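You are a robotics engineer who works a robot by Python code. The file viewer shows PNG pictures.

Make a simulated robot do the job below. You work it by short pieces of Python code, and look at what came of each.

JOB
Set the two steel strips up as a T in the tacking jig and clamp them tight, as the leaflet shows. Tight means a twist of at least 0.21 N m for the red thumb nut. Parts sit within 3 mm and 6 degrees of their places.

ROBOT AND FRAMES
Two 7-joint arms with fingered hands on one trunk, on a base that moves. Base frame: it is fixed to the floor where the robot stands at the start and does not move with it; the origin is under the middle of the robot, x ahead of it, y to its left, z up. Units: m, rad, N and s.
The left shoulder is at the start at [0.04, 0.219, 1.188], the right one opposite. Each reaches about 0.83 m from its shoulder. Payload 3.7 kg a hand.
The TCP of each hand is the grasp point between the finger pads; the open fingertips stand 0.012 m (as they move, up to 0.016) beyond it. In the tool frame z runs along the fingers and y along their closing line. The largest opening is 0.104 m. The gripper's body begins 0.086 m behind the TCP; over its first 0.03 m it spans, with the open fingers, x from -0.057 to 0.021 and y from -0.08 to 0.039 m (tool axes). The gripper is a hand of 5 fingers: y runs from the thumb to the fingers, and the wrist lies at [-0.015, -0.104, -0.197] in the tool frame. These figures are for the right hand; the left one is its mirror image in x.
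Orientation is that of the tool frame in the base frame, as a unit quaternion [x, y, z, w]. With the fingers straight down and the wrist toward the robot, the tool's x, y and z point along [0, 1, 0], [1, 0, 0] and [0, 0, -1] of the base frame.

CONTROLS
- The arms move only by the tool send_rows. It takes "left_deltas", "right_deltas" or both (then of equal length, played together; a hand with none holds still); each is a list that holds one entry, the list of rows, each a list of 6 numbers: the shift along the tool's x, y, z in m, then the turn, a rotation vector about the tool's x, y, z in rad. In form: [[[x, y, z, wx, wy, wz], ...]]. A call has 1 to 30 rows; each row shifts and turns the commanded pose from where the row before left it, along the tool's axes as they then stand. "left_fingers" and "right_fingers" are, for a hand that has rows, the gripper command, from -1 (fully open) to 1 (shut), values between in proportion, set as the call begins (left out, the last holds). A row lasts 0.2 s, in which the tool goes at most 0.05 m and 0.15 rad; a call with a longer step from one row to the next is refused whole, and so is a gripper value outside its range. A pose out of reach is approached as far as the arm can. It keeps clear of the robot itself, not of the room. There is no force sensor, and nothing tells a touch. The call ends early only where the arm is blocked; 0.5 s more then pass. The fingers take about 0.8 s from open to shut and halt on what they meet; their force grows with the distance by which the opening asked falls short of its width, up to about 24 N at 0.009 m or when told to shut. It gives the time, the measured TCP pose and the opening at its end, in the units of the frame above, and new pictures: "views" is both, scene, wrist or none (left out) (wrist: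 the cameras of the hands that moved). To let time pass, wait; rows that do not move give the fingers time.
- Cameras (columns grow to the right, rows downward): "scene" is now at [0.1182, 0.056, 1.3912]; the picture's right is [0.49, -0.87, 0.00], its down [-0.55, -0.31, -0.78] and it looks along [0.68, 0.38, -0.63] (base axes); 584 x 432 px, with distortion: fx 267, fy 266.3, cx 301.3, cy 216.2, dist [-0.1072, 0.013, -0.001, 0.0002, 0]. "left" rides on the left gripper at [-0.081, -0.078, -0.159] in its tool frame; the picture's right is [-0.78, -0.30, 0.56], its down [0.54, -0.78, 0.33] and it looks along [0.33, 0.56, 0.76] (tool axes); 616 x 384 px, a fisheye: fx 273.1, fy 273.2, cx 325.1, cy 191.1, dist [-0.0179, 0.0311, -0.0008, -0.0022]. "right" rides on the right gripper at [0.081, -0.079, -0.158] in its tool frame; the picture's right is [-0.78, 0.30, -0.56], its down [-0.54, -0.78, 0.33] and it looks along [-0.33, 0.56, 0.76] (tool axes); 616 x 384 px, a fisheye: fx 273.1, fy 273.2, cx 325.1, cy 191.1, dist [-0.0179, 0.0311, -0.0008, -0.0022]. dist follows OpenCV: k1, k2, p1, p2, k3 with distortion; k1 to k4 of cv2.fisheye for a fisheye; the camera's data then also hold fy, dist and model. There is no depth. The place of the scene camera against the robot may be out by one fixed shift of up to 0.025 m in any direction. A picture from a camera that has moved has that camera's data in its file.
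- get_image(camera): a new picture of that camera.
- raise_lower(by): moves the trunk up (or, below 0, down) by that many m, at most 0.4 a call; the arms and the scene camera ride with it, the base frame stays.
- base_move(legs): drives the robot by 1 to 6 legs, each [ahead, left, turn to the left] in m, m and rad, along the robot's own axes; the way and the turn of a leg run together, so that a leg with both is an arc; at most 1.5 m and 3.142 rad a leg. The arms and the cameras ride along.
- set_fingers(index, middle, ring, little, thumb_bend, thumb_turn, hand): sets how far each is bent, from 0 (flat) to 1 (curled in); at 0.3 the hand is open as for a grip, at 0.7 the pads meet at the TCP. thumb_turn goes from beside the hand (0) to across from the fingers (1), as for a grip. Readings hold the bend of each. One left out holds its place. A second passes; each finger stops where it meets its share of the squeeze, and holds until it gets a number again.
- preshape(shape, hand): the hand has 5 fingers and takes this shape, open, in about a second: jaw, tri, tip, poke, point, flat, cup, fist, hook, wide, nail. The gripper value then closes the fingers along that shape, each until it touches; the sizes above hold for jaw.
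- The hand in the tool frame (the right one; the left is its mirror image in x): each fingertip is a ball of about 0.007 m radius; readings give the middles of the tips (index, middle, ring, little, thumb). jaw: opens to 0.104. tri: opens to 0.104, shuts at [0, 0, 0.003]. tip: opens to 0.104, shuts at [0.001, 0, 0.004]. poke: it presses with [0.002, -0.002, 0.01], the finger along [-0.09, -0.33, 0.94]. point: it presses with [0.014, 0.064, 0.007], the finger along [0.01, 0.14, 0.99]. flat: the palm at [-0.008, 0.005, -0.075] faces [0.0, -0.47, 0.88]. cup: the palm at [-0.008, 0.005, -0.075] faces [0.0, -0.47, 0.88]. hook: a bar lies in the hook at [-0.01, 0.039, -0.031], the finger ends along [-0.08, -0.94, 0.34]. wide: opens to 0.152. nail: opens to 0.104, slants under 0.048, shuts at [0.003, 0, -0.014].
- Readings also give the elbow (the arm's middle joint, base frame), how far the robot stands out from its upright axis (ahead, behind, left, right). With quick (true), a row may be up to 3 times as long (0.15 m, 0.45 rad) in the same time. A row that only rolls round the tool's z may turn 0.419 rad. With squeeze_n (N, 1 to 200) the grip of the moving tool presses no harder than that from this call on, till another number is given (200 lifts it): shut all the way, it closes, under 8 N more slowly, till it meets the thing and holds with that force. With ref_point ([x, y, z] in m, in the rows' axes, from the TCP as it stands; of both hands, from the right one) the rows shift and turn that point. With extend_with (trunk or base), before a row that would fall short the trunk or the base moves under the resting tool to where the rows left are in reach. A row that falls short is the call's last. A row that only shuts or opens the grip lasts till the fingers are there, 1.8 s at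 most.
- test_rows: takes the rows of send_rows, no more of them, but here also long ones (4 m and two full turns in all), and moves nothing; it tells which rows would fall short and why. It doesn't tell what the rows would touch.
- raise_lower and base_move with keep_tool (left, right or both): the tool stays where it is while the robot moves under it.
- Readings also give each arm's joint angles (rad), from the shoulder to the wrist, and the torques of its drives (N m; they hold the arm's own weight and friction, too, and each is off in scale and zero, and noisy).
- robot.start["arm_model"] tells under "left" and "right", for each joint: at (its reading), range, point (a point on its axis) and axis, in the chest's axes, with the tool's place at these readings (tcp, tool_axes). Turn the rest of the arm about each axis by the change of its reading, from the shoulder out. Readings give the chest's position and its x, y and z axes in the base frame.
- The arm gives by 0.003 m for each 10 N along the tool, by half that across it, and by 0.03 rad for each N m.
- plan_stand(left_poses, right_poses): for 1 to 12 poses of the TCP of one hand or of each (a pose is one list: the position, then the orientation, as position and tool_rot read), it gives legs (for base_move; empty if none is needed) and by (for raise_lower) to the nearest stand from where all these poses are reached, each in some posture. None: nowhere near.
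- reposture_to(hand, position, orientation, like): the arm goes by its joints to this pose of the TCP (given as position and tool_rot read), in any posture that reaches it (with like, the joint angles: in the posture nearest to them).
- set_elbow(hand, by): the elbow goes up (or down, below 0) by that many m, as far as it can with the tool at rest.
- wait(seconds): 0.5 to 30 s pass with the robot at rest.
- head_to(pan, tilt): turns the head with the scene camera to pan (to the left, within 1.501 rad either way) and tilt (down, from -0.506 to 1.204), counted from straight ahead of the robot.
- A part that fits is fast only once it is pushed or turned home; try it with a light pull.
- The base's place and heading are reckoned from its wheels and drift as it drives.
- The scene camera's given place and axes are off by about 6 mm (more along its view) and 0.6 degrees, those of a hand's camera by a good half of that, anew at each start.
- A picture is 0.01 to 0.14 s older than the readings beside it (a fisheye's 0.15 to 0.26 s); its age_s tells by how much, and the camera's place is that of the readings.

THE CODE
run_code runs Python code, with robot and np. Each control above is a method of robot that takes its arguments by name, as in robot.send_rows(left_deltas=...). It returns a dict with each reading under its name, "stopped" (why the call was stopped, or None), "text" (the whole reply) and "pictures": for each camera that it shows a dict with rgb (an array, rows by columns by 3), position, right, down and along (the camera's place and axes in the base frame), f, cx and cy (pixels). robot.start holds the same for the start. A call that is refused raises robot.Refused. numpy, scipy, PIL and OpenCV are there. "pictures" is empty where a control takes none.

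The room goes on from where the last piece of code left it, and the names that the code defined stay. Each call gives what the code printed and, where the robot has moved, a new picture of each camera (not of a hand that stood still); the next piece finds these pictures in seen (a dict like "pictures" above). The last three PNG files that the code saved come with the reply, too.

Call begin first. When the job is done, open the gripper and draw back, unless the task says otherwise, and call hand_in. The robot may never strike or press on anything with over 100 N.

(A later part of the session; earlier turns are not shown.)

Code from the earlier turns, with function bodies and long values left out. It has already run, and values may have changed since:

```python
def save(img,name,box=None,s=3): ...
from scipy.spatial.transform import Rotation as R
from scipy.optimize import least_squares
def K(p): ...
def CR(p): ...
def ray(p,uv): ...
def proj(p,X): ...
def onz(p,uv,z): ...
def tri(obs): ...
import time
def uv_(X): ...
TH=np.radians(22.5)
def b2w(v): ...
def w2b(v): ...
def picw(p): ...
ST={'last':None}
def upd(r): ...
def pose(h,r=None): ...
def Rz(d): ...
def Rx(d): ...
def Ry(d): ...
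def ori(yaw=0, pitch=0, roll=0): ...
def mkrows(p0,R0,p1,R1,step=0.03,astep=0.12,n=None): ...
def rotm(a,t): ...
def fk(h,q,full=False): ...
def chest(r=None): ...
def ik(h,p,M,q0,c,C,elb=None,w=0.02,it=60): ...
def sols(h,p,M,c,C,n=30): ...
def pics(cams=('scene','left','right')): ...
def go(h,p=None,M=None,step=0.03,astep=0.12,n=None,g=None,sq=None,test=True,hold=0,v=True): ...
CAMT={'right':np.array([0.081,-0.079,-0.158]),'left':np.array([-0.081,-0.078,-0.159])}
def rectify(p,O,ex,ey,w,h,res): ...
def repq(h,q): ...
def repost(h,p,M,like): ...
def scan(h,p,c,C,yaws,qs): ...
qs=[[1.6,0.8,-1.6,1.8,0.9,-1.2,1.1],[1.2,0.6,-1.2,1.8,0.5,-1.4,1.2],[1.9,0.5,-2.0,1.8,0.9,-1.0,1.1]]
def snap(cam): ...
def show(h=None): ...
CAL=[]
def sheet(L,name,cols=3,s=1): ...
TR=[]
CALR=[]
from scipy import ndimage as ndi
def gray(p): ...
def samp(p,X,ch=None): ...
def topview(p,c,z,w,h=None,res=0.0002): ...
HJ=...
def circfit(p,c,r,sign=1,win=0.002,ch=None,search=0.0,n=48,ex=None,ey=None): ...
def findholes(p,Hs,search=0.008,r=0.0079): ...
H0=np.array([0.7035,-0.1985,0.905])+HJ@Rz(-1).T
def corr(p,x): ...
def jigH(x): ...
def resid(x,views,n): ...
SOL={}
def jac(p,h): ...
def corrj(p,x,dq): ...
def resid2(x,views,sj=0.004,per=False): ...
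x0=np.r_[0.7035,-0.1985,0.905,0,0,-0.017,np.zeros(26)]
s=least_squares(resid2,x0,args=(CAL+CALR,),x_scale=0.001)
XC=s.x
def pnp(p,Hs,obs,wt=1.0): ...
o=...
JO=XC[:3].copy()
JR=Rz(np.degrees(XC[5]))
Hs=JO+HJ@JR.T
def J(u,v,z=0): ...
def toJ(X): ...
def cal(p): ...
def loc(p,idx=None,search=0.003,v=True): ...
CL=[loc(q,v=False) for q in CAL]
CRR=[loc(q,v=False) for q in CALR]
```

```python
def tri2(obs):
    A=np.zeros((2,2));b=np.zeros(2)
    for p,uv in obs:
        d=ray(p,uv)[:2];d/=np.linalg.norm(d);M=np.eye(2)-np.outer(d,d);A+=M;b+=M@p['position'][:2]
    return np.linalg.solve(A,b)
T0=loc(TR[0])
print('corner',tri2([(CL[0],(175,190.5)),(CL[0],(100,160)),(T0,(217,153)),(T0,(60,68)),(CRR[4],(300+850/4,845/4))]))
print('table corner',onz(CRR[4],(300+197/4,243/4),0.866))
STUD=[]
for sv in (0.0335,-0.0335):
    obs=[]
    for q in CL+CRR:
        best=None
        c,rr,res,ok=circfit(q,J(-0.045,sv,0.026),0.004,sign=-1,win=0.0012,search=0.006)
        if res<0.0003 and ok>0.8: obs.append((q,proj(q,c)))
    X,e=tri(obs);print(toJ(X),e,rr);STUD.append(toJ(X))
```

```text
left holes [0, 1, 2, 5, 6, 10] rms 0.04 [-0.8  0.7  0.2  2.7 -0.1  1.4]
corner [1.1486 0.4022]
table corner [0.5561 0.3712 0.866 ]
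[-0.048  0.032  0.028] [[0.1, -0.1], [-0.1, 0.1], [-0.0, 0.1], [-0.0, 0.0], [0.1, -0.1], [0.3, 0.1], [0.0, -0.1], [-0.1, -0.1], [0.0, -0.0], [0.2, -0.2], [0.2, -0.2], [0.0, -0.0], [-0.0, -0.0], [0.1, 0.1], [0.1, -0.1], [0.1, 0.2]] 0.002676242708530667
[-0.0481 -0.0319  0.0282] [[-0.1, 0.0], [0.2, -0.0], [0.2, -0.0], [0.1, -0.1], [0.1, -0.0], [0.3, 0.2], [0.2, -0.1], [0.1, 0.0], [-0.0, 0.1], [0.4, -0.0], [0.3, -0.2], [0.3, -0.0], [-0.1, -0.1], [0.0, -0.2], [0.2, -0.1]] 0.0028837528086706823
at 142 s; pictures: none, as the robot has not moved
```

```python
print(ST['last']['left_joint torques'],ST['last']['stands out'])
go('left',[0.68,-0.02,1.10],ori(-10))
go('right',[0.60,-0.42,1.12],ori(30))
print(ST['last']['stands out'])
for c,hd in [([0.19,-0.2,1.19],-20),([0.18,-0.2,1.19],-30)]:
    c=np.array(c);C=Rz(hd);print(c,hd,c+C@[0.038,0.218,0])
    for n,p in [('pin',(0.84,0.30,0.92)),('post',(0.84,0.06,0.92)),('wash',(0.62,0.28,0.88)),('clamp',(0.63,0.06,0.88)),('postR',(0.70,-0.276,0.93)),('studL',(0.652,-0.164,0.93)),('studR',(0.652,-0.228,0.93))]:
        print('%6s'%n,scan('left',p,c,C,[90,60,30,0,-30,-60,-90,-120,-150],qs))
    for n,p in [('o1',(0.7,-0.35,1.0)),('o2',(0.6,-0.2,1.0))]:
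        print('R%5s'%n,scan('right',p,c,C,[-60,-30,0,30,60,90,120,150],qs))
```

```text
[11.81, -1.24, 6.47, 0.06, -0.81, 0.47, 0.06] [0.577, 0.327, 0.568, 0.54]
l p [ 0.6791 -0.0224  1.0994] err [-0.9 -2.4 -0.6] [ 0.1 -0.2 -0.2] w 0.1035 q [ 1.81  0.87 -1.46  2.17  1.27 -1.46  1.17] elb [0.5  0.29 1.25]
r p [ 0.6001 -0.4182  1.1211] err [0.1 1.8 1.1] [0.2 0.  0.3] w 0.096 q [ 1.57  1.38 -1.07  2.24  1.68 -1.35  0.36] elb [ 0.34 -0.68  1.2 ]
[0.522, 0.323, 0.513, 0.598]
[ 0.19 -0.2   1.19] -20 [ 0.3003 -0.0081  1.19  ]
   pin   90:0.57/0.20   60:0.77/0.25   30:1.11/0.27    0:1.02/0.27  -30:0.56/0.24  -60:   --      -90:   --     -120:   --     -150:   --    
  post   90:0.27/0.12   60:0.46/0.17   30:0.76/0.21    0:0.89/0.24  -30:1.06/0.24  -60:0.89/0.22  -90:0.58/0.17 -120:   --     -150:   --    
  wash   90:0.55/0.30   60:0.44/0.30   30:0.47/0.29    0:0.49/0.29  -30:0.49/0.31  -60:0.51/0.31  -90:0.45/0.30 -120:0.36/0.28 -150:0.21/0.27
 clamp   90:0.13/0.22   60:0.22/0.24   30:0.12/0.28    0:0.14/0.29  -30:0.28/0.30  -60:0.47/0.30  -90:0.67/0.29 -120:0.68/0.27 -150:0.45/0.25
 postR   90:0.11/-0.12   60:0.26/-0.09   30:0.39/-0.04    0:0.61/0.02  -30:0.59/0.07  -60:0.68/0.10  -90:0.90/0.10 -120:0.75/0.05 -150:0.54/-0.01
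 studL   90:   --       60:0.19/0.02   30:0.34/0.06    0:0.23/0.13  -30:0.23/0.18  -60:0.36/0.21  -90:0.56/0.20 -120:0.79/0.17 -150:0.57/0.11
 studR   90:0.05/-0.12   60:0.19/-0.04   30:0.32/-0.00    0:0.37/0.06  -30:0.33/0.12  -60:0.42/0.16  -90:0.62/0.15 -120:0.82/0.12 -150:0.58/0.06
R   o1  -60:0.31/-0.48  -30:0.50/-0.54    0:0.70/-0.60   30:0.77/-0.61   60:0.72/-0.60   90:0.55/-0.55  120:   --      150:   --    
R   o2  -60:0.05/-0.40  -30:0.20/-0.45    0:0.39/-0.51   30:0.53/-0.55   60:0.57/-0.56   90:0.51/-0.54  120:0.34/-0.49  150:0.12/-0.42
[ 0.18 -0.2   1.19] -30 [ 0.3219 -0.0302  1.19  ]
   pin   90:0.57/0.20   60:0.87/0.24   30:0.85/0.25    0:0.80/0.25  -30:0.37/0.23  -60:   --      -90:   --     -120:   --     -150:   --    
  post   90:0.25/0.13   60:0.45/0.17   30:0.77/0.21    0:0.82/0.23  -30:0.98/0.24  -60:0.78/0.22  -90:0.56/0.17 -120:   --     -150:   --    
  wash   90:0.53/0.26   60:0.44/0.26   30:0.36/0.26    0:0.15/0.28  -30:0.26/0.28  -60:0.40/0.29  -90:0.49/0.28 -120:0.37/0.26 -150:0.20/0.26
 clamp   90:0.13/0.21   60:0.15/0.24   30:0.06/0.27    0:0.10/0.26  -30:0.25/0.26  -60:0.45/0.29  -90:0.64/0.28 -120:0.63/0.26 -150:0.50/0.24
 postR   90:0.04/-0.13   60:0.25/-0.09   30:0.36/-0.04    0:0.51/0.01  -30:0.47/0.08  -60:0.56/0.11  -90:0.77/0.09 -120:0.81/0.06 -150:0.54/0.00
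 studL   90:   --       60:0.13/0.02   30:0.25/0.06    0:0.13/0.13  -30:0.13/0.19  -60:0.26/0.21  -90:0.47/0.20 -120:0.68/0.17 -150:0.59/0.12
 studR   90:   --       60:0.11/-0.05   30:0.29/-0.01    0:0.25/0.05  -30:0.22/0.12  -60:0.32/0.15  -90:0.51/0.15 -120:0.74/0.12 -150:0.58/0.07
R   o1  -60:0.10/-0.46  -30:0.30/-0.52    0:0.45/-0.56   30:0.49/-0.58   60:0.40/-0.55   90:   --      120:   --      150:   --    
R   o2  -60:   --      -30:0.04/-0.44    0:0.21/-0.50   30:0.33/-0.53   60:0.36/-0.54   90:0.26/-0.51  120:0.04/-0.44  150:   --
at 149 s; pictures: scene, right, left
```

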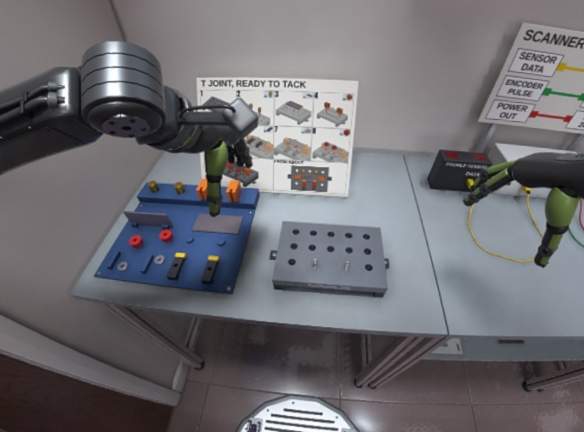

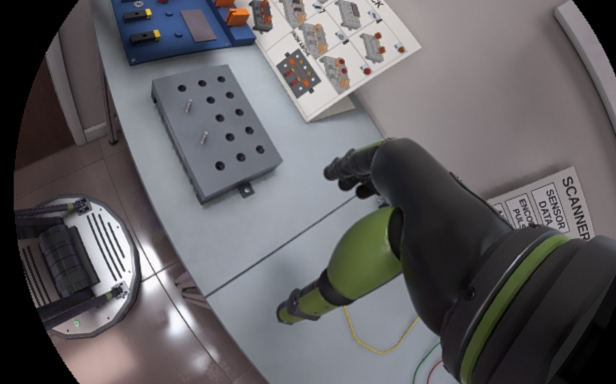

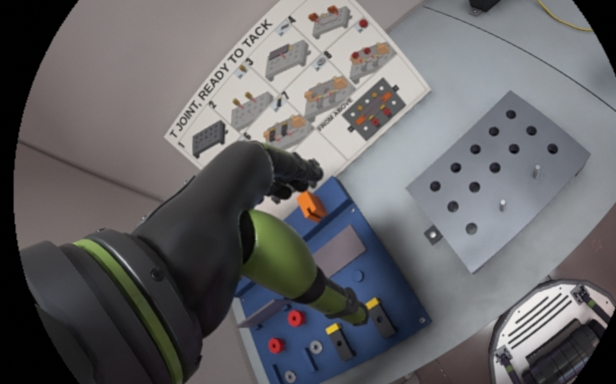

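```python
x,y,hd=ST['last']['robot x, y, heading'];cur=b2w([x,y,0])
d=Rz(-np.degrees(hd-TH))@(np.array([0.18,-0.21,0])-cur);print(d)
r=upd(robot.base_move(legs=[[float(d[0]),0,0],[0,float(d[1]),0],[0,0,float(TH-np.radians(17)-hd)]]))
print(r['stopped'],r['robot x, y, heading'],b2w(r['chest position']))
CMD={h:pose(h) for h in('left','right')}
r=upd(robot.head_to(pan=0.42,tilt=0.8))
def settle(t=0.5): return upd(robot.wait(seconds=t))
CAL2=[]
for p,o in [((0.72,-0.11,1.02),ori(0)),((0.74,-0.15,1.0),ori(-30)),((0.72,-0.18,1.0),ori(-60)),((0.76,-0.2,1.0),ori(-90)),((0.74,-0.24,1.0),ori(-120)),((0.70,-0.12,1.0),ori(-20))]:
    if not go('left',p,o): continue
    settle(); CAL2.append(snap('left'))
sheet([topview(cal(q),JO,JO[2],0.24,0.17,0.0005) for q in CAL2],'a.png',3)
```

```text
[-0.0517 -0.0581  0.    ]
None [0.2424, -0.1284, 0.093] [ 0.1794 -0.2115  1.192 ]
l p [ 0.7224 -0.1072  1.0173] err [ 2.4  2.8 -2.7] [0.  0.  0.1] w 0.1035 q [ 1.67  1.04 -1.6   2.08  1.01 -1.45  1.37] elb [0.53 0.19 1.2 ]
l p [ 0.7408 -0.1476  0.9991] err [ 0.8  2.4 -0.9] [-0.1  0.1 -0. ] w 0.1035 q [ 1.6   1.02 -1.58  1.92  1.15 -1.08  0.78] elb [0.53 0.18 1.2 ]
l p [ 0.7202 -0.178   0.999 ] err [ 0.2  2.  -1. ] [-0.1 -0.  -0.3] w 0.1035 q [ 1.58  0.99 -1.56  1.82  1.52 -0.94  0.09] elb [0.53 0.18 1.19]
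l p [ 0.7602 -0.1986  1.0001] err [0.2 1.4 0.1] [ 0.   0.  -0.2] w 0.1035 q [ 1.52  0.78 -1.46  1.36  1.96 -1.15 -0.78] elb [0.57 0.12 1.18]
l p [ 0.7404 -0.2384  0.9988] err [ 0.4  1.6 -1.2] [ 0.1  0.2 -0.3] w 0.1035 q [ 1.5   0.54 -1.41  1.08  2.08 -1.46 -1.28] elb [0.59 0.05 1.18]
l p [ 0.7011 -0.1191  0.999 ] err [ 1.1  0.9 -1. ] [-0.2  0.2  0.1] w 0.1035 q [ 1.65  1.13 -1.63  2.13  1.05 -1.2   1.06] elb [0.51 0.21 1.2 ]
at 172 s; pictures: scene, right, left, a.png
```

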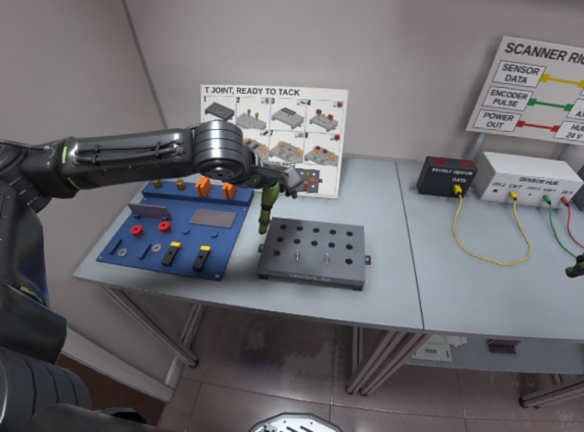

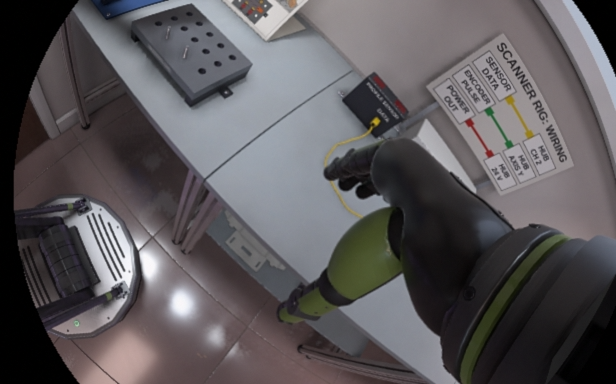

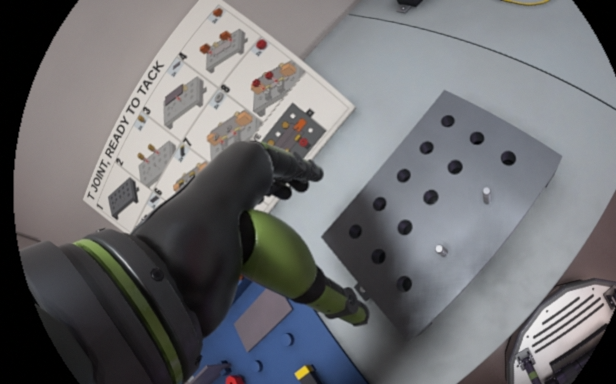

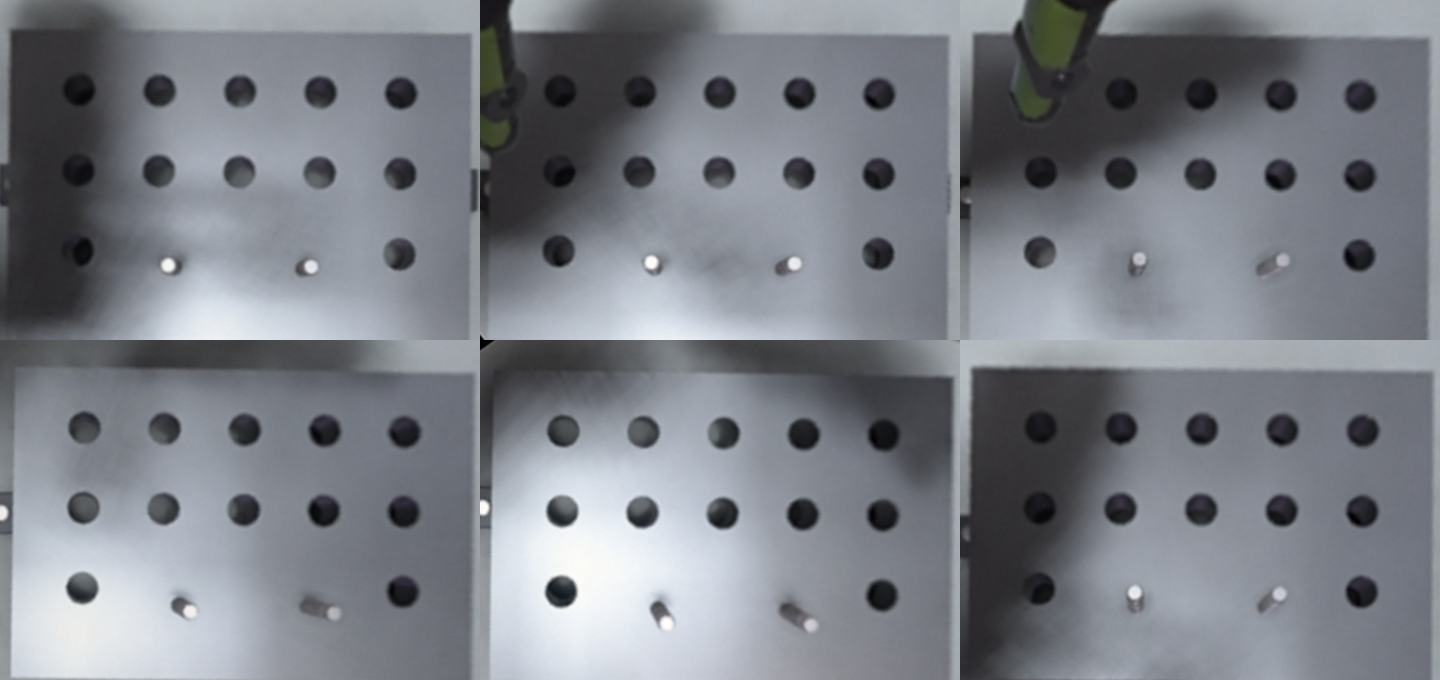

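```python
TR=[]
for p,o in [((0.74,0.12,1.02),ori(0)),((0.82,0.16,1.02),ori(0)),((0.82,0.28,1.02),ori(10)),((0.72,0.28,1.02),ori(0)),((0.76,0.2,1.02),ori(-60)),((0.76,0.08,1.02),ori(-80)),((0.68,0.2,1.0),ori(-20,15))]:
    if not go('left',p,o): continue
    settle(); TR.append(snap('left'))
sheet(TR,'a.png',3)
sheet([topview(cal(q),(0.74,0.18),0.872,0.36,0.32,0.0006) for q in TR],'b.png',3)
```

```text
l p [0.7397 0.1221 1.0182] err [-0.3  2.1 -1.8] [ 0.2  0.4 -0.1] w 0.1035 q [ 1.61  1.59 -1.52  1.91  1.21 -1.14  0.69] elb [0.39 0.29 1.19]
l p [0.8203 0.1613 1.0182] err [ 0.3  1.3 -1.8] [-0.   0.4 -0.1] w 0.1035 q [ 1.58  1.42 -1.51  1.5   1.31 -1.05  0.44] elb [0.43 0.26 1.2 ]
l p [0.8199 0.2805 1.0181] err [-0.1  0.5 -1.9] [ 0.2  0.5 -0.1] w 0.1035 q [ 1.56  1.47 -1.46  1.23  1.38 -1.04  0.26] elb [0.42 0.27 1.19]
l p [0.721  0.282  1.0189] err [ 1.   2.  -1.1] [0.1 0.2 0.1] w 0.1035 q [ 1.53  1.79 -1.44  1.6   1.51 -1.02  0.12] elb [0.32 0.3  1.19]
l p [0.7611 0.2013 1.0186] err [ 1.1  1.3 -1.4] [-0.2 -0.1 -0. ] w 0.1035 q [ 1.54  1.44 -1.42  1.11  2.1  -1.36 -1.12] elb [0.43 0.27 1.19]
l p [0.7603 0.0807 1.0191] err [ 0.3  0.7 -0.9] [0.  0.2 0. ] w 0.1035 q [ 1.61  1.29 -1.53  1.26  2.14 -1.38 -1.16] elb [0.47 0.25 1.19]
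l p [0.6806 0.201  0.999 ] err [ 0.6  1.  -1. ] [-0.3 -0.1  0.2] w 0.1035 q [ 1.43  2.02 -1.57  1.92  1.82 -0.55 -0.29] elb [0.25 0.3  1.2 ]
at 195 s; pictures: scene, left, a.png, b.png
```

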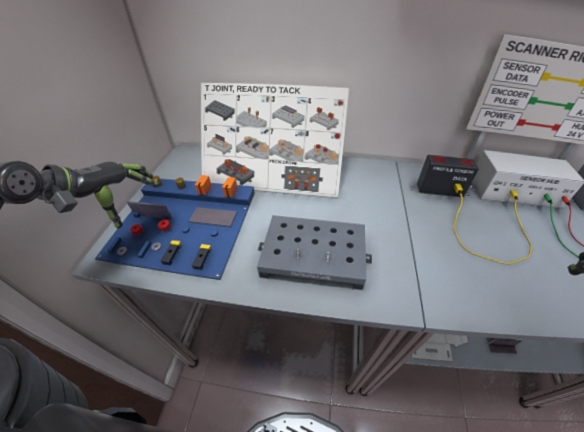

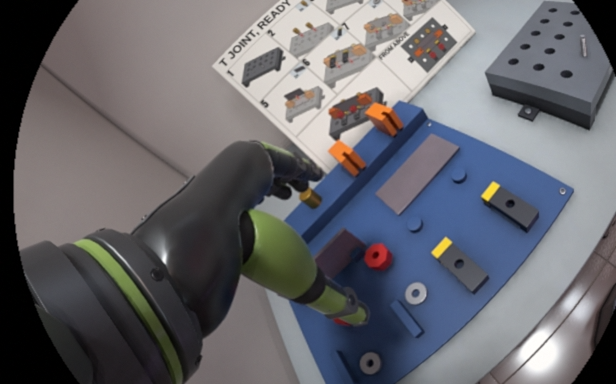

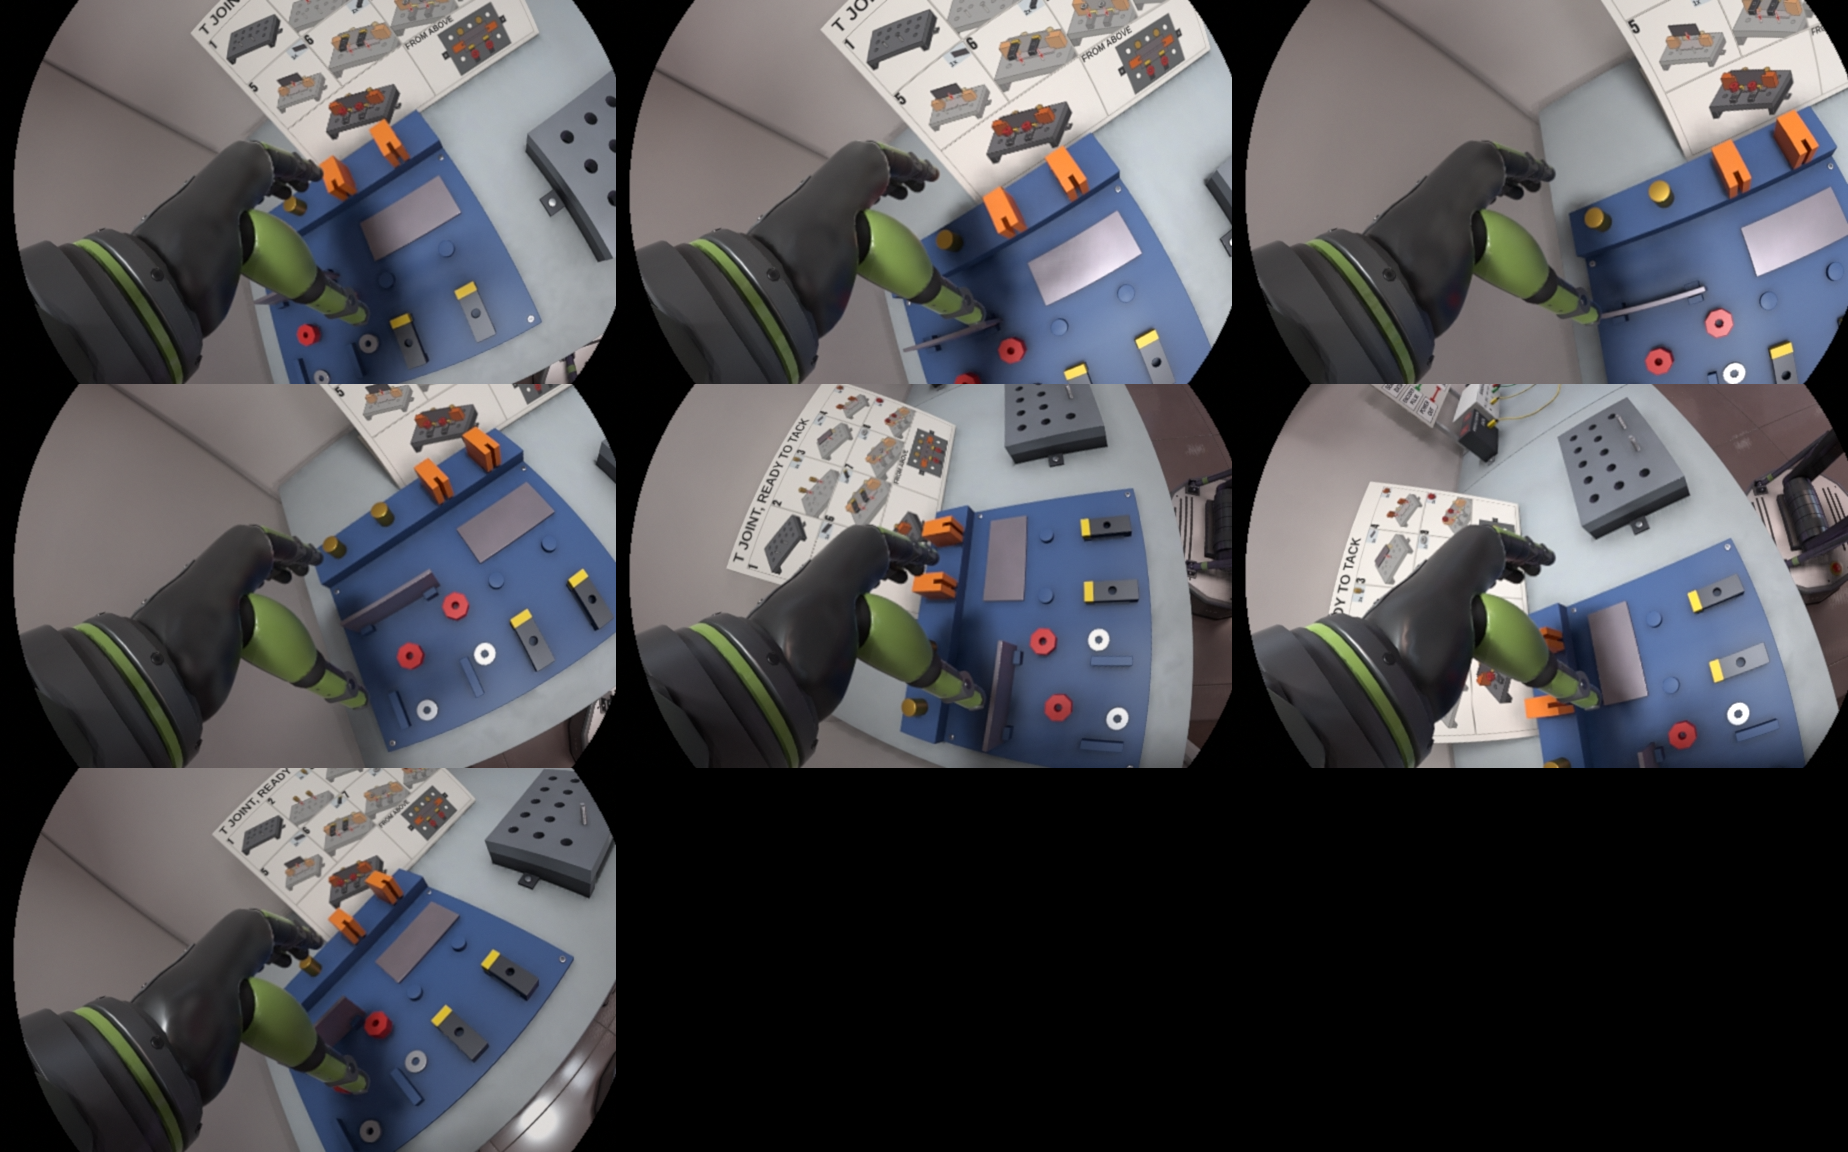

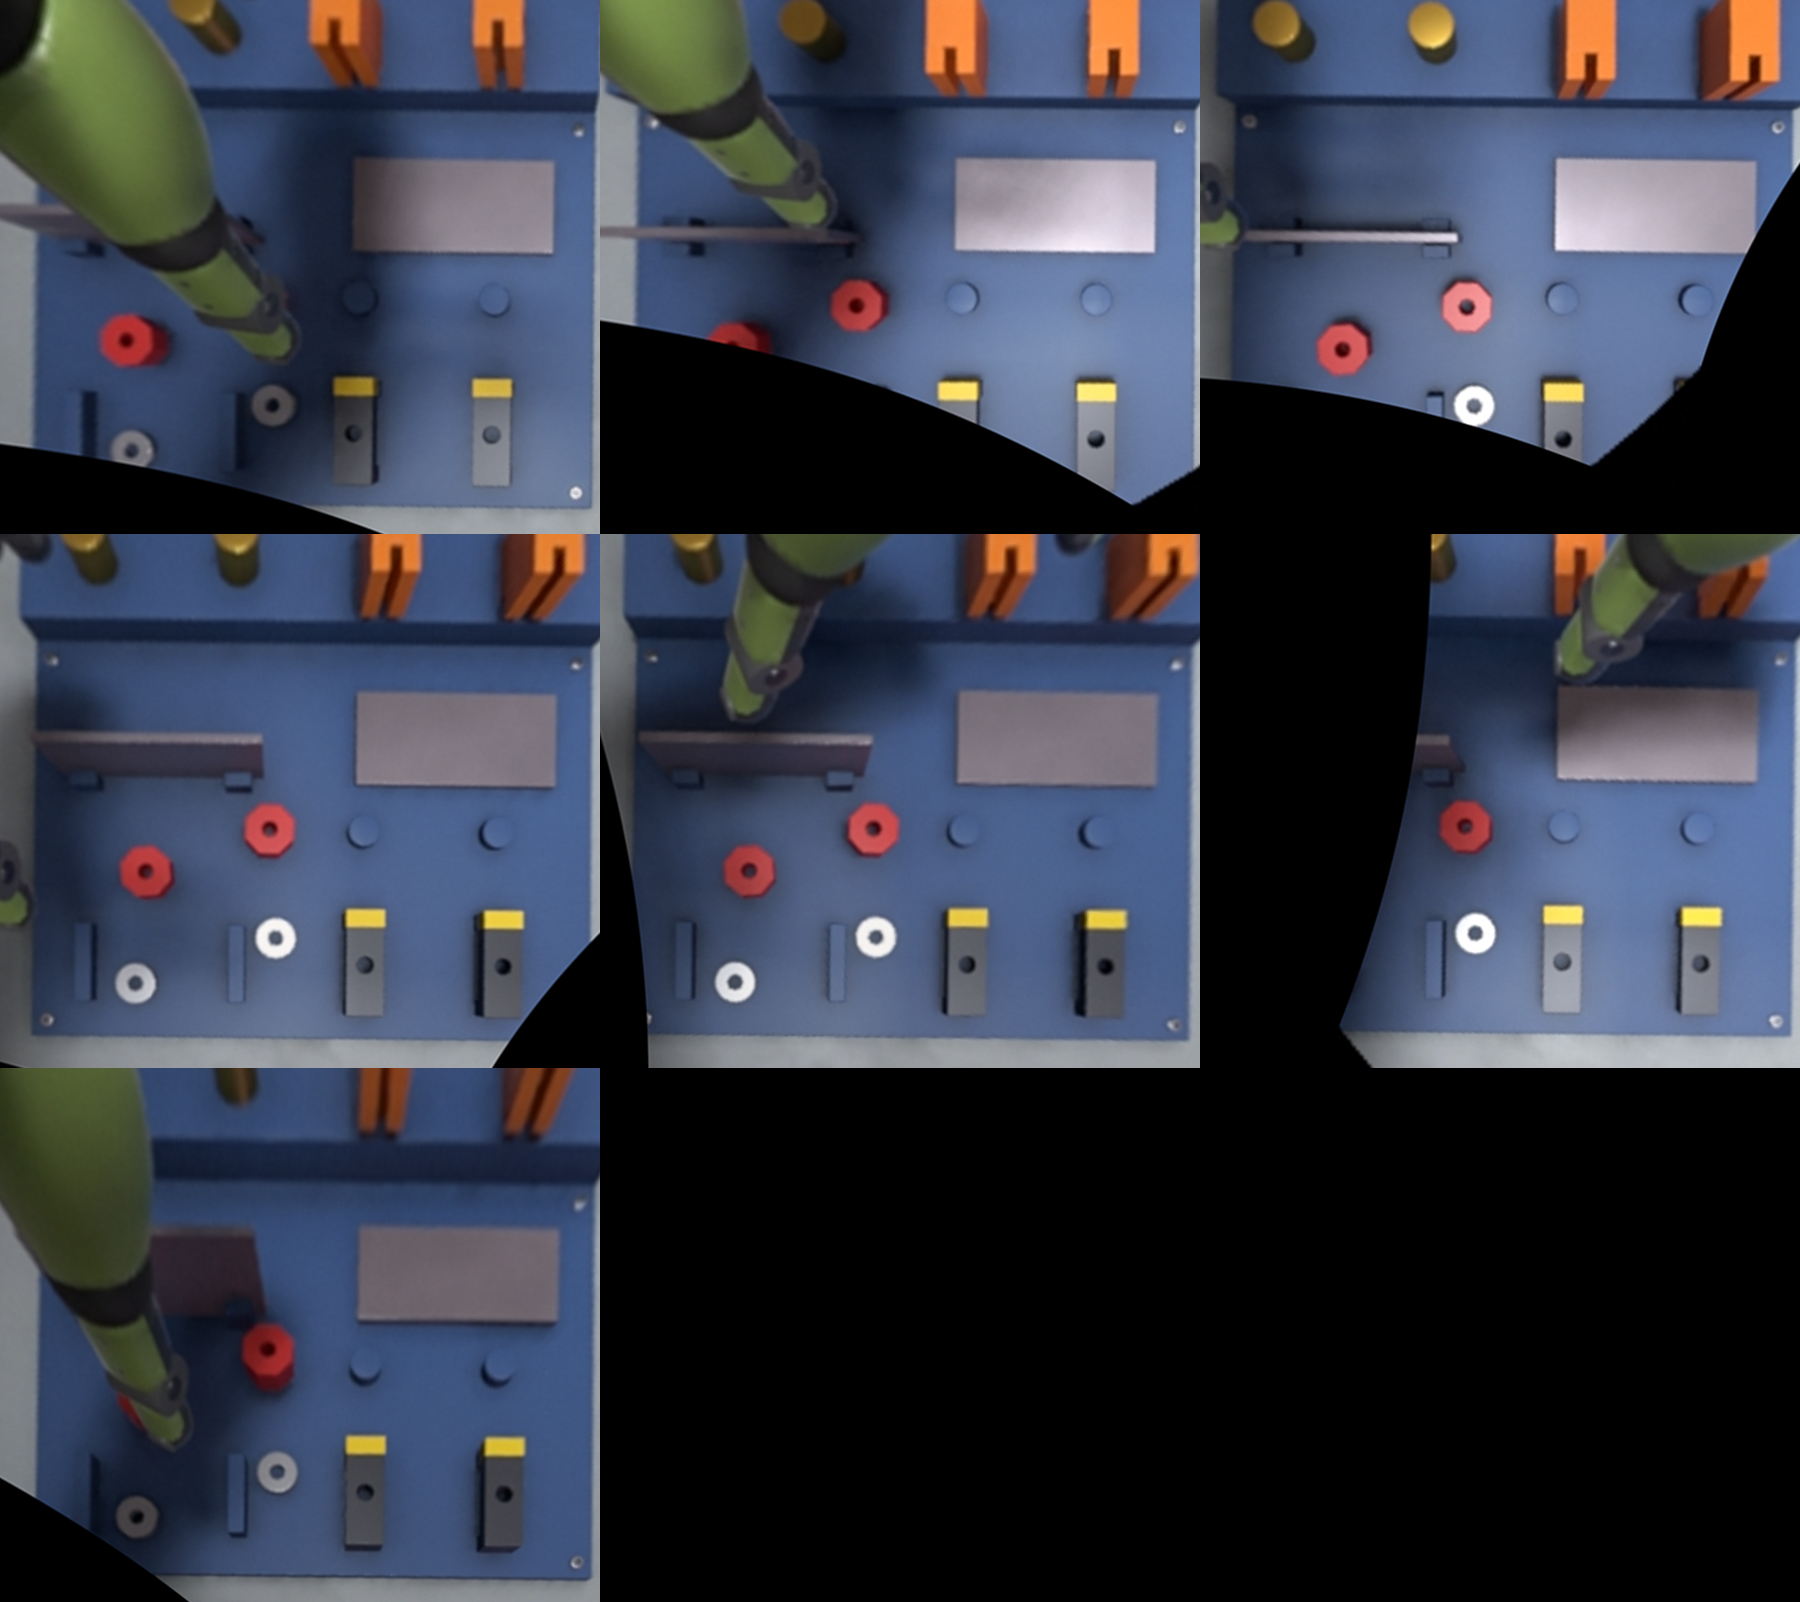

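```python
TC=[cal(q) for q in TR]
def fromtop(i,x,y):
    x-=600*(i%3);y-=534*(i//3)
    return proj(TC[i],[0.74+0.16-y*0.0006,0.18+0.18-x*0.0006,0.872])
F={'w1':{0:(273,405),2:(1474,405),3:(275,938),4:(875,937),5:(1475,933),6:(277,1472)},
'w2':{3:(135,983),4:(735,981),6:(137,1517)},
'n1':{1:(856,305),2:(1466,306),3:(269,829),4:(873,828),5:(1465,826),6:(267,1349)},
'n2':{0:(126,340),2:(1342,349),3:(145,871),4:(749,871)},
'c1':{0:(491,434),1:(1096,438),3:(502,966),4:(1105,966),5:(1700,963),6:(504,1494)},
'c2':{0:(353,433),2:(1563,438),3:(365,964),4:(967,964),5:(1562,961),6:(365,1492)},
'sNR':{0:(575,493),4:(1174,1025),5:(1776,1021),6:(576,1562)},
'sFR':{0:(578,131),1:(1179,127),2:(1777,127),3:(576,664),4:(1176,665),5:(1781,659),6:(580,1205)},
'sFL':{1:(654,123),2:(1249,121),3:(52,660),4:(653,658)},
'b1':{0:(495,299),1:(1096,298),2:(1697,300),3:(497,832),4:(1098,831),5:(1698,828),6:(498,1367)},
'b2':{1:(962,297),2:(1561,298),3:(363,831),4:(964,829),5:(1564,826),6:(365,1366)},
'fFL':{0:(353,156),1:(955,157),2:(1555,157),3:(357,691),4:(958,690),5:(1558,686),6:(359,1226)},
'fFR':{0:(554,159),1:(1156,160),2:(1757,160),3:(556,694),4:(1158,694),5:(1758,689),6:(559,1229)},
'fNL':{0:(353,251),1:(955,252),2:(1555,251),3:(356,785),4:(957,784),5:(1557,780),6:(358,1319)},
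'fNR':{0:(553,253),1:(1155,253),3:(555,787),4:(1157,787),5:(1757,782),6:(558,1322)},
}
OBS={k:{i:fromtop(i,*xy) for i,xy in v.items()} for k,v in F.items()}
PT={}
for k,o in OBS.items():
    X,e=tri([(TC[i],uv) for i,uv in o.items()]);PT[k]=X;print(k,X,e)
sheet([topview(q,(0.875,0.18),0.91,0.36,0.09,0.0004) for q in TC],'a.png',2)
```

```text
w1 [0.658  0.195  0.8729] [[0.3, -0.9], [0.4, -0.8], [-0.2, -0.4], [0.1, -0.1], [2.4, -0.7], [-1.3, 0.3]]
w2 [0.6312 0.2793 0.8696] [[0.1, -0.7], [0.4, -0.1], [-0.2, 0.4]]
n1 [0.7191 0.1984 0.8901] [[0.2, -0.8], [1.0, -0.8], [-0.3, -0.8], [0.2, 0.2], [2.4, -0.0], [-1.1, 0.2]]
n2 [0.6942 0.2685 0.892 ] [[-0.1, -0.5], [0.7, 0.3], [-0.4, -0.0], [0.3, 0.4]]
c1 [0.6411 0.0632 0.8829] [[0.8, -1.2], [-0.3, -0.1], [0.2, -0.5], [0.0, 0.0], [2.0, -0.7], [-1.5, 0.4]]
c2 [0.642  0.1432 0.8834] [[0.5, -1.3], [0.5, -0.7], [-0.1, -0.1], [0.2, -0.0], [2.4, -0.7], [-1.6, 0.2]]
sNR [0.6051 0.0138 0.8696] [[0.4, -1.6], [-0.0, -0.1], [1.7, -0.5], [-1.0, 0.1]]
sFR [0.8247 0.011  0.8672] [[0.8, -1.3], [0.6, -0.0], [0.2, 0.0], [0.3, -0.2], [-0.4, 0.0], [1.8, 0.4], [-1.5, 0.4]]
sFL [0.8274 0.3305 0.8685] [[-0.1, -0.1], [1.3, 0.2], [-0.4, -0.4], [-0.0, 0.9]]
b1 [0.721  0.0622 0.8734] [[0.2, -0.8], [0.3, 0.1], [-0.1, -0.9], [0.0, -0.2], [0.3, 0.1], [1.9, -0.2], [-1.1, -0.2]]
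b2 [0.7223 0.1421 0.8724] [[0.3, -0.6], [0.9, -1.4], [-0.2, -0.5], [0.5, 0.3], [2.2, -0.2], [-1.3, 0.1]]
fFL [0.8055 0.1461 0.8738] [[0.9, -0.5], [0.3, -0.3], [0.9, -0.4], [-0.3, -0.4], [-0.1, 0.3], [2.0, 0.3], [-1.5, 0.0]]
fFR [0.8039 0.0264 0.8733] [[0.9, -0.5], [0.1, -0.2], [0.0, -0.1], [0.1, -0.5], [-0.3, 0.3], [1.8, -0.2], [-1.3, 0.2]]
fNL [0.7493 0.1465 0.8738] [[0.6, -0.7], [-0.1, -0.5], [0.7, -0.2], [-0.1, -0.5], [0.0, 0.1], [2.2, 0.0], [-1.3, 0.1]]
fNR [0.7482 0.0269 0.8731] [[0.8, -0.9], [0.2, -0.2], [0.1, -0.5], [-0.3, 0.3], [2.0, -0.3], [-1.4, 0.2]]
at 195 s; pictures: a.png
```

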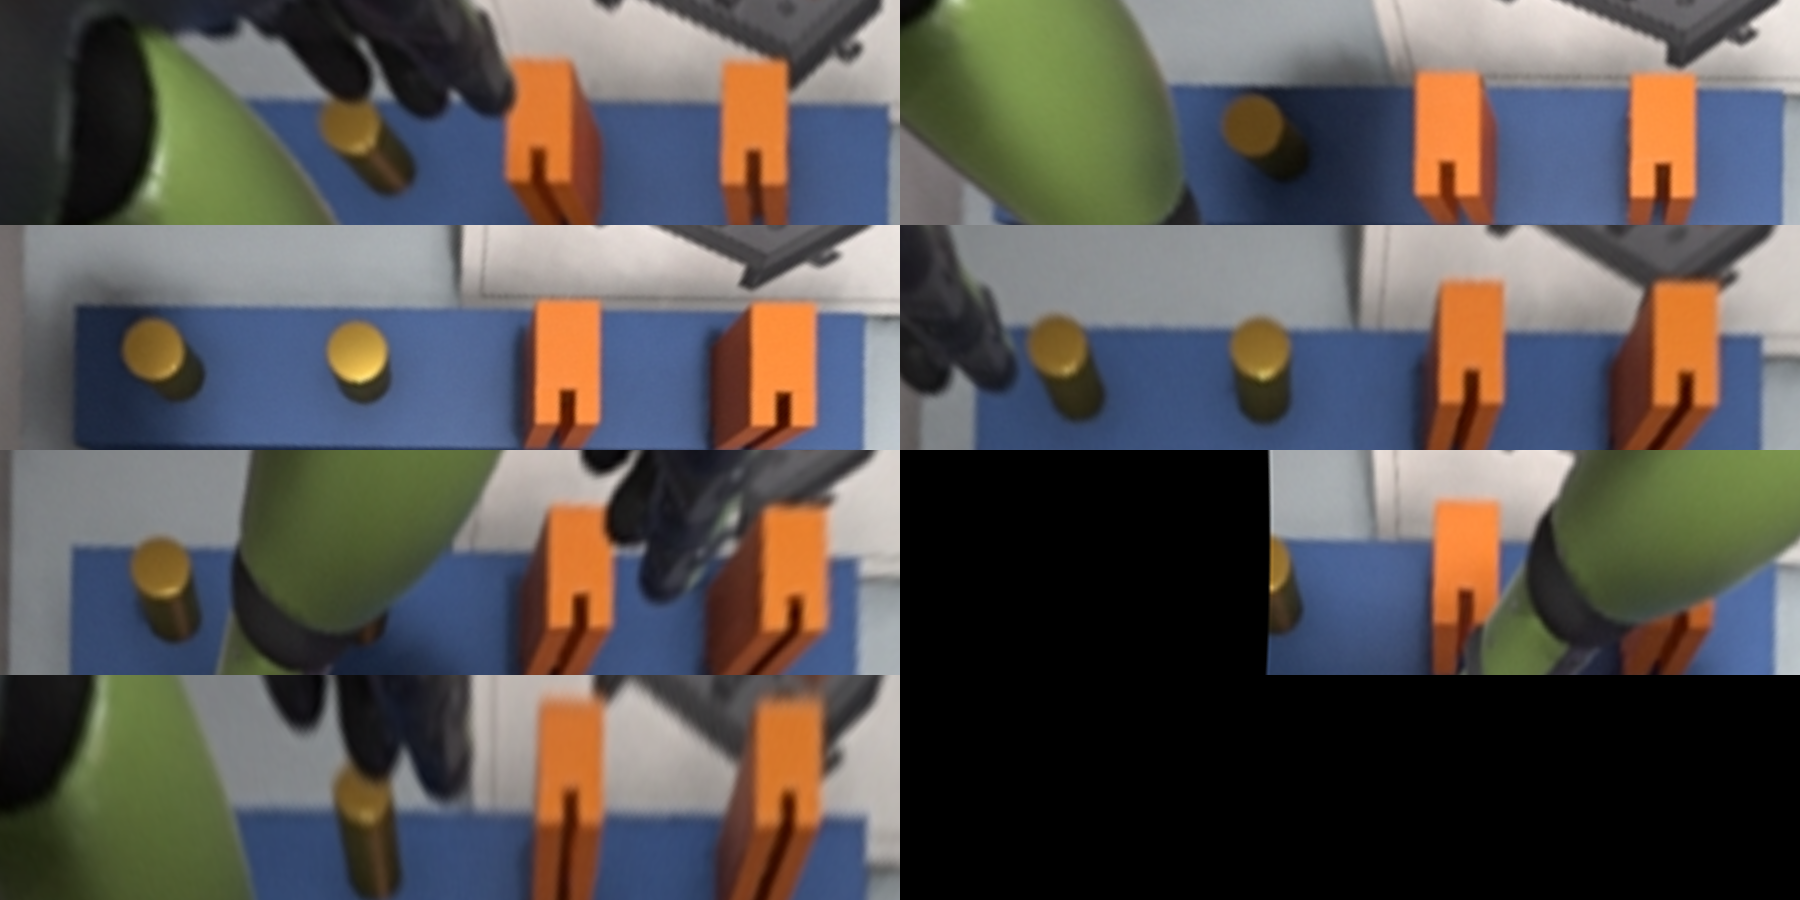

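```python
def fromtop2(i,x,y):
    x-=900*(i%2);y-=225*(i//2)
    return proj(TC[i],[0.875+0.045-y*0.0004,0.18+0.18-x*0.0004,0.91])
F2={'p1':{0:(350,126),1:(1253,124),2:(357,351),3:(1260,347)},
'p2':{2:(153,349),3:(1058,344),4:(160,567)},
'o1FL':{0:(723,62),1:(1631,74),2:(751,303),3:(1655,281),4:(764,505)},
'o1FR':{0:(788,62),1:(1696,74),2:(816,304),3:(1719,282),4:(828,506)},
'o1NL':{0:(722,184),1:(1630,197),2:(750,426),3:(1654,404),4:(762,628),6:(756,822)},
'o1NR':{0:(787,185),1:(1695,198),2:(815,428),3:(1718,405),4:(828,629),6:(822,823)},
'o2FL':{1:(1416,71),2:(537,300),3:(1440,281),4:(549,506),5:(1435,501)},
'o2FR':{0:(572,60),1:(1481,72),2:(601,301),3:(1504,282),4:(613,507),5:(1499,501)},
'o2NL':{0:(506,181),1:(1415,194),2:(535,423),3:(1439,403),4:(548,627),5:(1433,623),6:(538,822)},
'o2NR':{0:(571,182),1:(1480,195),2:(600,424),3:(1503,404),4:(612,628),6:(603,822)}}
OBS.update({k:{i:fromtop2(i,*xy) for i,xy in v.items()} for k,v in F2.items()})
F3={'uR':{1:(857,237),2:(1458,237),3:(262,737),4:(872,739),5:(1450,739)},'uL':{3:(34,735),4:(640,735)}}
OBS.update({k:{i:fromtop(i,*xy) for i,xy in v.items()} for k,v in F3.items()})
for k,o in OBS.items(): PT[k]=tri([(TC[i],uv) for i,uv in o.items()])[0]
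for q in CAL2: q['holes']=findholes(cal(q),Hs,0.005)
keys=list(OBS);VL=CAL+CAL2+TR
def res3(x):
    cam=x[:6];dq=x[6:13];j1=x[13:17];j2=x[17:21];n=21
    Pt=x[n:n+3*len(keys)].reshape(-1,3);n+=3*len(keys);E=x[n:].reshape(-1,6)
    out=[dq/0.004,cam[:3]/0.005,cam[3:]/0.008,(E[:,:3]/0.0006).ravel(),(E[:,3:]/0.0015).ravel(),[(j1[2]-j2[2])/0.0003]]
    for i,q in enumerate(VL):
        cq=corrj(q,cam+E[i],dq)
        if i<len(CAL)+len(CAL2):
            j=j1 if i<len(CAL) else j2;H=j[:3]+HJ@Rz(np.degrees(j[3])).T
            out.append((proj(cq,H[[h[0] for h in q['holes']]])-np.array([h[1] for h in q['holes']])).ravel()/0.1)
        else:
            k=i-len(CAL)-len(CAL2);idx=[a for a,kk in enumerate(keys) if k in OBS[kk]]
            out.append((proj(cq,Pt[idx])-np.array([OBS[keys[a]][k] for a in idx])).ravel()/0.3)
    return np.concatenate(out)
x0=np.r_[XC[6:19],XC[:3],XC[5],XC[:3],XC[5],np.concatenate([PT[k] for k in keys]),np.zeros(6*len(VL))]
t0=time.time();s3=least_squares(res3,x0,x_scale=0.001,max_nfev=8);x=s3.x;print(time.time()-t0,np.sqrt(np.mean(s3.fun**2)))
print(x[:6],x[6:13],x[13:17],x[17:21],sep='\n')
Pt=x[21:21+3*len(keys)].reshape(-1,3);E=x[21+3*len(keys):].reshape(-1,6);print(np.round(E*1000,1))
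for k,X in zip(keys,Pt): PT[k]=X;print(k,X)
```

```text
7.602809906005859 1.318684849564328
[-0.0014 -0.0005 -0.0067 -0.0115  0.0001 -0.0016]
[ 0.0019  0.0021 -0.0005  0.0008  0.0012  0.0009  0.001 ]
[ 0.7007 -0.1978  0.9071 -0.0107]
[ 0.6997 -0.1985  0.9073 -0.0093]
[[ 0.3 -0.1  0.6  0.2 -0.8 -0. ]
 [-0.4  0.2 -0.9 -0.1 -0.3 -0. ]
 [-0.1  0.3 -0.1 -0.4  0.6  0.5]
 [-0.4 -0.3 -0.8  0.7 -0.5 -1.2]
 [-0.5 -0.7 -0.   0.9  0.4  1.4]
 [ 0.2 -0.1  1.   1.   1.1  1.2]
 [-0.3  0.3  0.2 -1.5 -0.6 -1.3]
 [-0.8  0.2 -0.3 -0.2 -2.  -0.1]
 [-0.1  1.   0.3 -1.5 -0.2  0.1]
 [ 0.9  0.1  0.6 -1.2  0.2 -1.9]
 [-0.3 -0.6 -0.6  0.6  0.8 -0. ]
 [-0.9 -0.2 -0.4  1.1 -0.8  1.5]
 [ 0.6  0.  -0.8 -0.1  1.8 -0.3]
 [-0.3  0.4  0.2 -0.6 -0.4  0.7]
 [ 0.8  0.9  0.9 -0.4  0.8 -0.6]
 [-0.2 -0.4  0.4  1.7 -0.3 -1.5]
 [-0.9 -0.5 -0.1  1.   1.6  4.8]
 [ 0.9 -0.8  0.3 -1.1  0.6  0.4]
 [ 0.   0.3 -0.7  0.6 -0.7 -1.1]
 [ 0.1 -0.2 -0.5 -0.5 -0.9 -0.9]
 [ 1.4 -0.1  0.  -0.4  0.8 -1.9]
 [-0.5  0.1  0.4 -0.3 -1.4 -0. ]]
w1 [0.66   0.1934 0.8725]
w2 [0.6329 0.2773 0.8723]
n1 [0.7209 0.1973 0.8904]
n2 [0.6966 0.2674 0.8895]
c1 [0.6433 0.0622 0.8839]
c2 [0.6442 0.1416 0.8832]
sNR [0.6076 0.0126 0.8701]
sFR [0.8273 0.0099 0.868 ]
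sFL [0.831  0.3306 0.8662]
b1 [0.7234 0.061  0.8739]
b2 [0.7242 0.1411 0.8733]
fFL [0.8081 0.145  0.8737]
fFR [0.8064 0.0252 0.874 ]
fNL [0.7517 0.1452 0.8737]
fNR [0.7505 0.026  0.874 ]
p1 [0.8704 0.2148 0.9148]
p2 [0.8711 0.2947 0.9147]
o1FL [0.882  0.0667 0.9302]
o1FR [0.882  0.0425 0.93  ]
o1NL [0.8362 0.0672 0.9304]
o1NR [0.8356 0.0431 0.9306]
o2FL [0.8832 0.1463 0.9293]
o2FR [0.8828 0.1224 0.9295]
o2NL [0.8372 0.1468 0.9298]
o2NR [0.8369 0.1229 0.9299]
uR [0.7626 0.1994 0.905 ]
uL [0.7695 0.3266 0.8983]
at 195 s; pictures: none, as the robot has not moved
```

```python
XC[6:19]=x[:13];JO=x[17:20].copy();JR=Rz(np.degrees(x[20]));Hs=JO+HJ@JR.T;JY=np.degrees(x[20]);print(JO,JY)
go('left',[0.70,0.0,1.05],ori(-20))
go('left',[0.70,-0.18,1.0],ori(-10))
def observe(cam,yaw=45,pitch=20,roll=0,**k):
    M=ori(yaw,pitch,roll);p=np.array(cam)-M@CAMT['right'];return go('right',p,M,**k)
upd(robot.preshape(shape='fist',hand='right'))
observe([0.56,-0.44,1.14],45,30)
observe([0.60,-0.42,1.08],45,30)
ims=[]
def grip(h,g,sq=None,n=1):
    kw={h+'_deltas':[[[0.]*6]*n],h+'_fingers':float(g)}
    if sq is not None: kw['squeeze_n']=sq
    return upd(robot.send_rows(**kw))
SH={}
for shp in ('tri','tip','nail'):
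    upd(robot.preshape(shape=shp,hand='left'))
    for g in (-1,0,0.3,0.6,0.9):
        r=grip('left',g);r=settle()
        print(shp,g,r['left_grip_width'],r['left_bend'],r['left_fingertips']);SH[shp,g]=r
        if g in(0,0.6):
            a=snap('right');b=snap('left');ims+= [a['rgb'][0:260,100:400],b['rgb'][120:380,180:480]]
sheet(ims,'a.png',4,1.6)
```

```text
[ 0.6997 -0.1985  0.9073] -0.5333752557825023
l p [ 0.6993 -0.0004  1.0493] err [-0.7 -0.4 -0.7] [ 0.1  0.  -0.1] w 0.1035 q [ 1.37  1.46 -1.15  2.11  1.29 -1.24  0.63] elb [0.42 0.27 1.19]
l p [ 0.6994 -0.1796  0.9998] err [-0.6  0.4 -0.2] [0.1 0.1 0. ] w 0.1035 q [ 1.43  0.86 -1.36  2.07  0.92 -1.53  1.3 ] elb [0.56 0.14 1.16]
r p [ 0.723  -0.3946  1.0428] err [ 1.5 -1.6  0.1] [-0.3 -0.1 -0.3] w 0.0 q [ 1.25  0.65 -1.17  1.59  1.65 -0.63 -0.36] elb [ 0.34 -0.67  1.11]
r p [ 0.7618 -0.3732  0.982 ] err [ 0.2 -0.2 -0.7] [-0.2 -0.   0.3] w 0.0 q [ 1.17  0.5  -1.19  1.37  1.71 -0.58 -0.57] elb [ 0.37 -0.64  1.08]
tri -1 0.1021 [0.31, 0.3, 0.95, 0.96, 0.3, 0.97] [[-0.0081, 0.0577, 0.0029], [0.0091, 0.0589, 0.0034], [0.0242, -0.0066, -0.0551], [0.0356, -0.0102, -0.0615], [0.0002, -0.0599, 0.0015]]
tri 0 0.0518 [0.5, 0.5, 0.95, 0.96, 0.5, 1.0] [[-0.0088, 0.0331, 0.0043], [0.0089, 0.0322, 0.0031], [0.0242, -0.0066, -0.0551], [0.0365, -0.0079, -0.0614], [-0.0005, -0.0342, 0.003]]
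tri 0.3 0.0351 [0.56, 0.56, 0.95, 0.96, 0.56, 1.0] [[-0.0089, 0.0249, 0.0037], [0.0087, 0.0256, 0.0039], [0.0242, -0.0066, -0.0551], [0.0373, -0.0078, -0.0619], [0.0001, -0.0261, 0.0036]]
tri 0.6 0.0194 [0.62, 0.62, 0.95, 0.96, 0.63, 1.0] [[-0.0094, 0.0165, 0.005], [0.0082, 0.0172, 0.0032], [0.0242, -0.0066, -0.0551], [0.0362, -0.0081, -0.062], [-0.0007, -0.0179, 0.0031]]
tri 0.9 0.0053 [0.68, 0.68, 0.95, 0.96, 0.68, 1.0] [[-0.0089, 0.0097, 0.0041], [0.0093, 0.0085, 0.0033], [0.0247, -0.0071, -0.0548], [0.0368, -0.0078, -0.0613], [-0.0002, -0.011, 0.0026]]
tip -1 0.094 [0.32, 0.93, 0.95, 0.96, 0.34, 0.97] [[0.0004, 0.0551, 0.0037], [0.0078, -0.0043, -0.0478], [0.0247, -0.0071, -0.0548], [0.0368, -0.0078, -0.0613], [-0.0003, -0.0589, 0.0009]]
tip 0 0.051 [0.5, 0.93, 0.95, 0.96, 0.51, 1.0] [[-0.0004, 0.0327, 0.0039], [0.0078, -0.0043, -0.0478], [0.0247, -0.0071, -0.0548], [0.036, -0.0079, -0.0622], [0.0001, -0.035, 0.0028]]
tip 0.3 0.0361 [0.55, 0.93, 0.95, 0.96, 0.55, 1.0] [[0.0001, 0.0247, 0.0038], [0.0078, -0.0043, -0.0478], [0.0258, -0.0068, -0.0562], [0.036, -0.0079, -0.0622], [-0.0001, -0.0261, 0.0031]]
tip 0.6 0.0204 [0.62, 0.93, 0.95, 0.96, 0.63, 1.0] [[0.0003, 0.0171, 0.0043], [0.0078, -0.0043, -0.0478], [0.0258, -0.0068, -0.0562], [0.036, -0.0079, -0.0622], [0.0, -0.0186, 0.003]]
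tip 0.9 0.0049 [0.67, 0.93, 0.95, 0.96, 0.68, 1.0] [[-0.0016, 0.0092, 0.0044], [0.0081, -0.0041, -0.047], [0.0248, -0.0066, -0.0557], [0.0367, -0.0082, -0.0613], [-0.0001, -0.0105, 0.0037]]
nail -1 0.0958 [0.31, 0.93, 0.95, 0.96, 0.34, 0.97] [[0.0, 0.0557, 0.0034], [0.0081, -0.0041, -0.047], [0.0248, -0.0066, -0.0557], [0.0367, -0.0082, -0.0613], [0.0001, -0.0597, 0.001]]
nail 0 0.0529 [0.56, 0.93, 0.95, 0.96, 0.38, 1.0] [[-0.0006, 0.033, -0.0104], [0.0094, -0.004, -0.0465], [0.0247, -0.0076, -0.0544], [0.0357, -0.0086, -0.0621], [0.0001, -0.0347, -0.0121]]
nail 0.3 0.0358 [0.67, 0.93, 0.95, 0.96, 0.47, 1.0] [[-0.0017, 0.0255, -0.0143], [0.0094, -0.004, -0.0465], [0.0247, -0.0076, -0.0544], [0.0357, -0.0083, -0.0611], [-0.0024, -0.0259, -0.0149]]
nail 0.6 0.0204 [0.72, 0.93, 0.95, 0.96, 0.5, 1.0] [[-0.0026, 0.0168, -0.0147], [0.0091, -0.0036, -0.0469], [0.0249, -0.0071, -0.0551], [0.0372, -0.008, -0.0617], [-0.0018, -0.0185, -0.0152]]
nail 0.9 0.0056 [0.75, 0.93, 0.95, 0.96, 0.5, 1.0] [[-0.0038, 0.0101, -0.0146], [0.0087, -0.0043, -0.0466], [0.0252, -0.0069, -0.0548], [0.037, -0.0076, -0.0606], [-0.0039, -0.0116, -0.0153]]
at 236 s; pictures: scene, right, left, a.png
```

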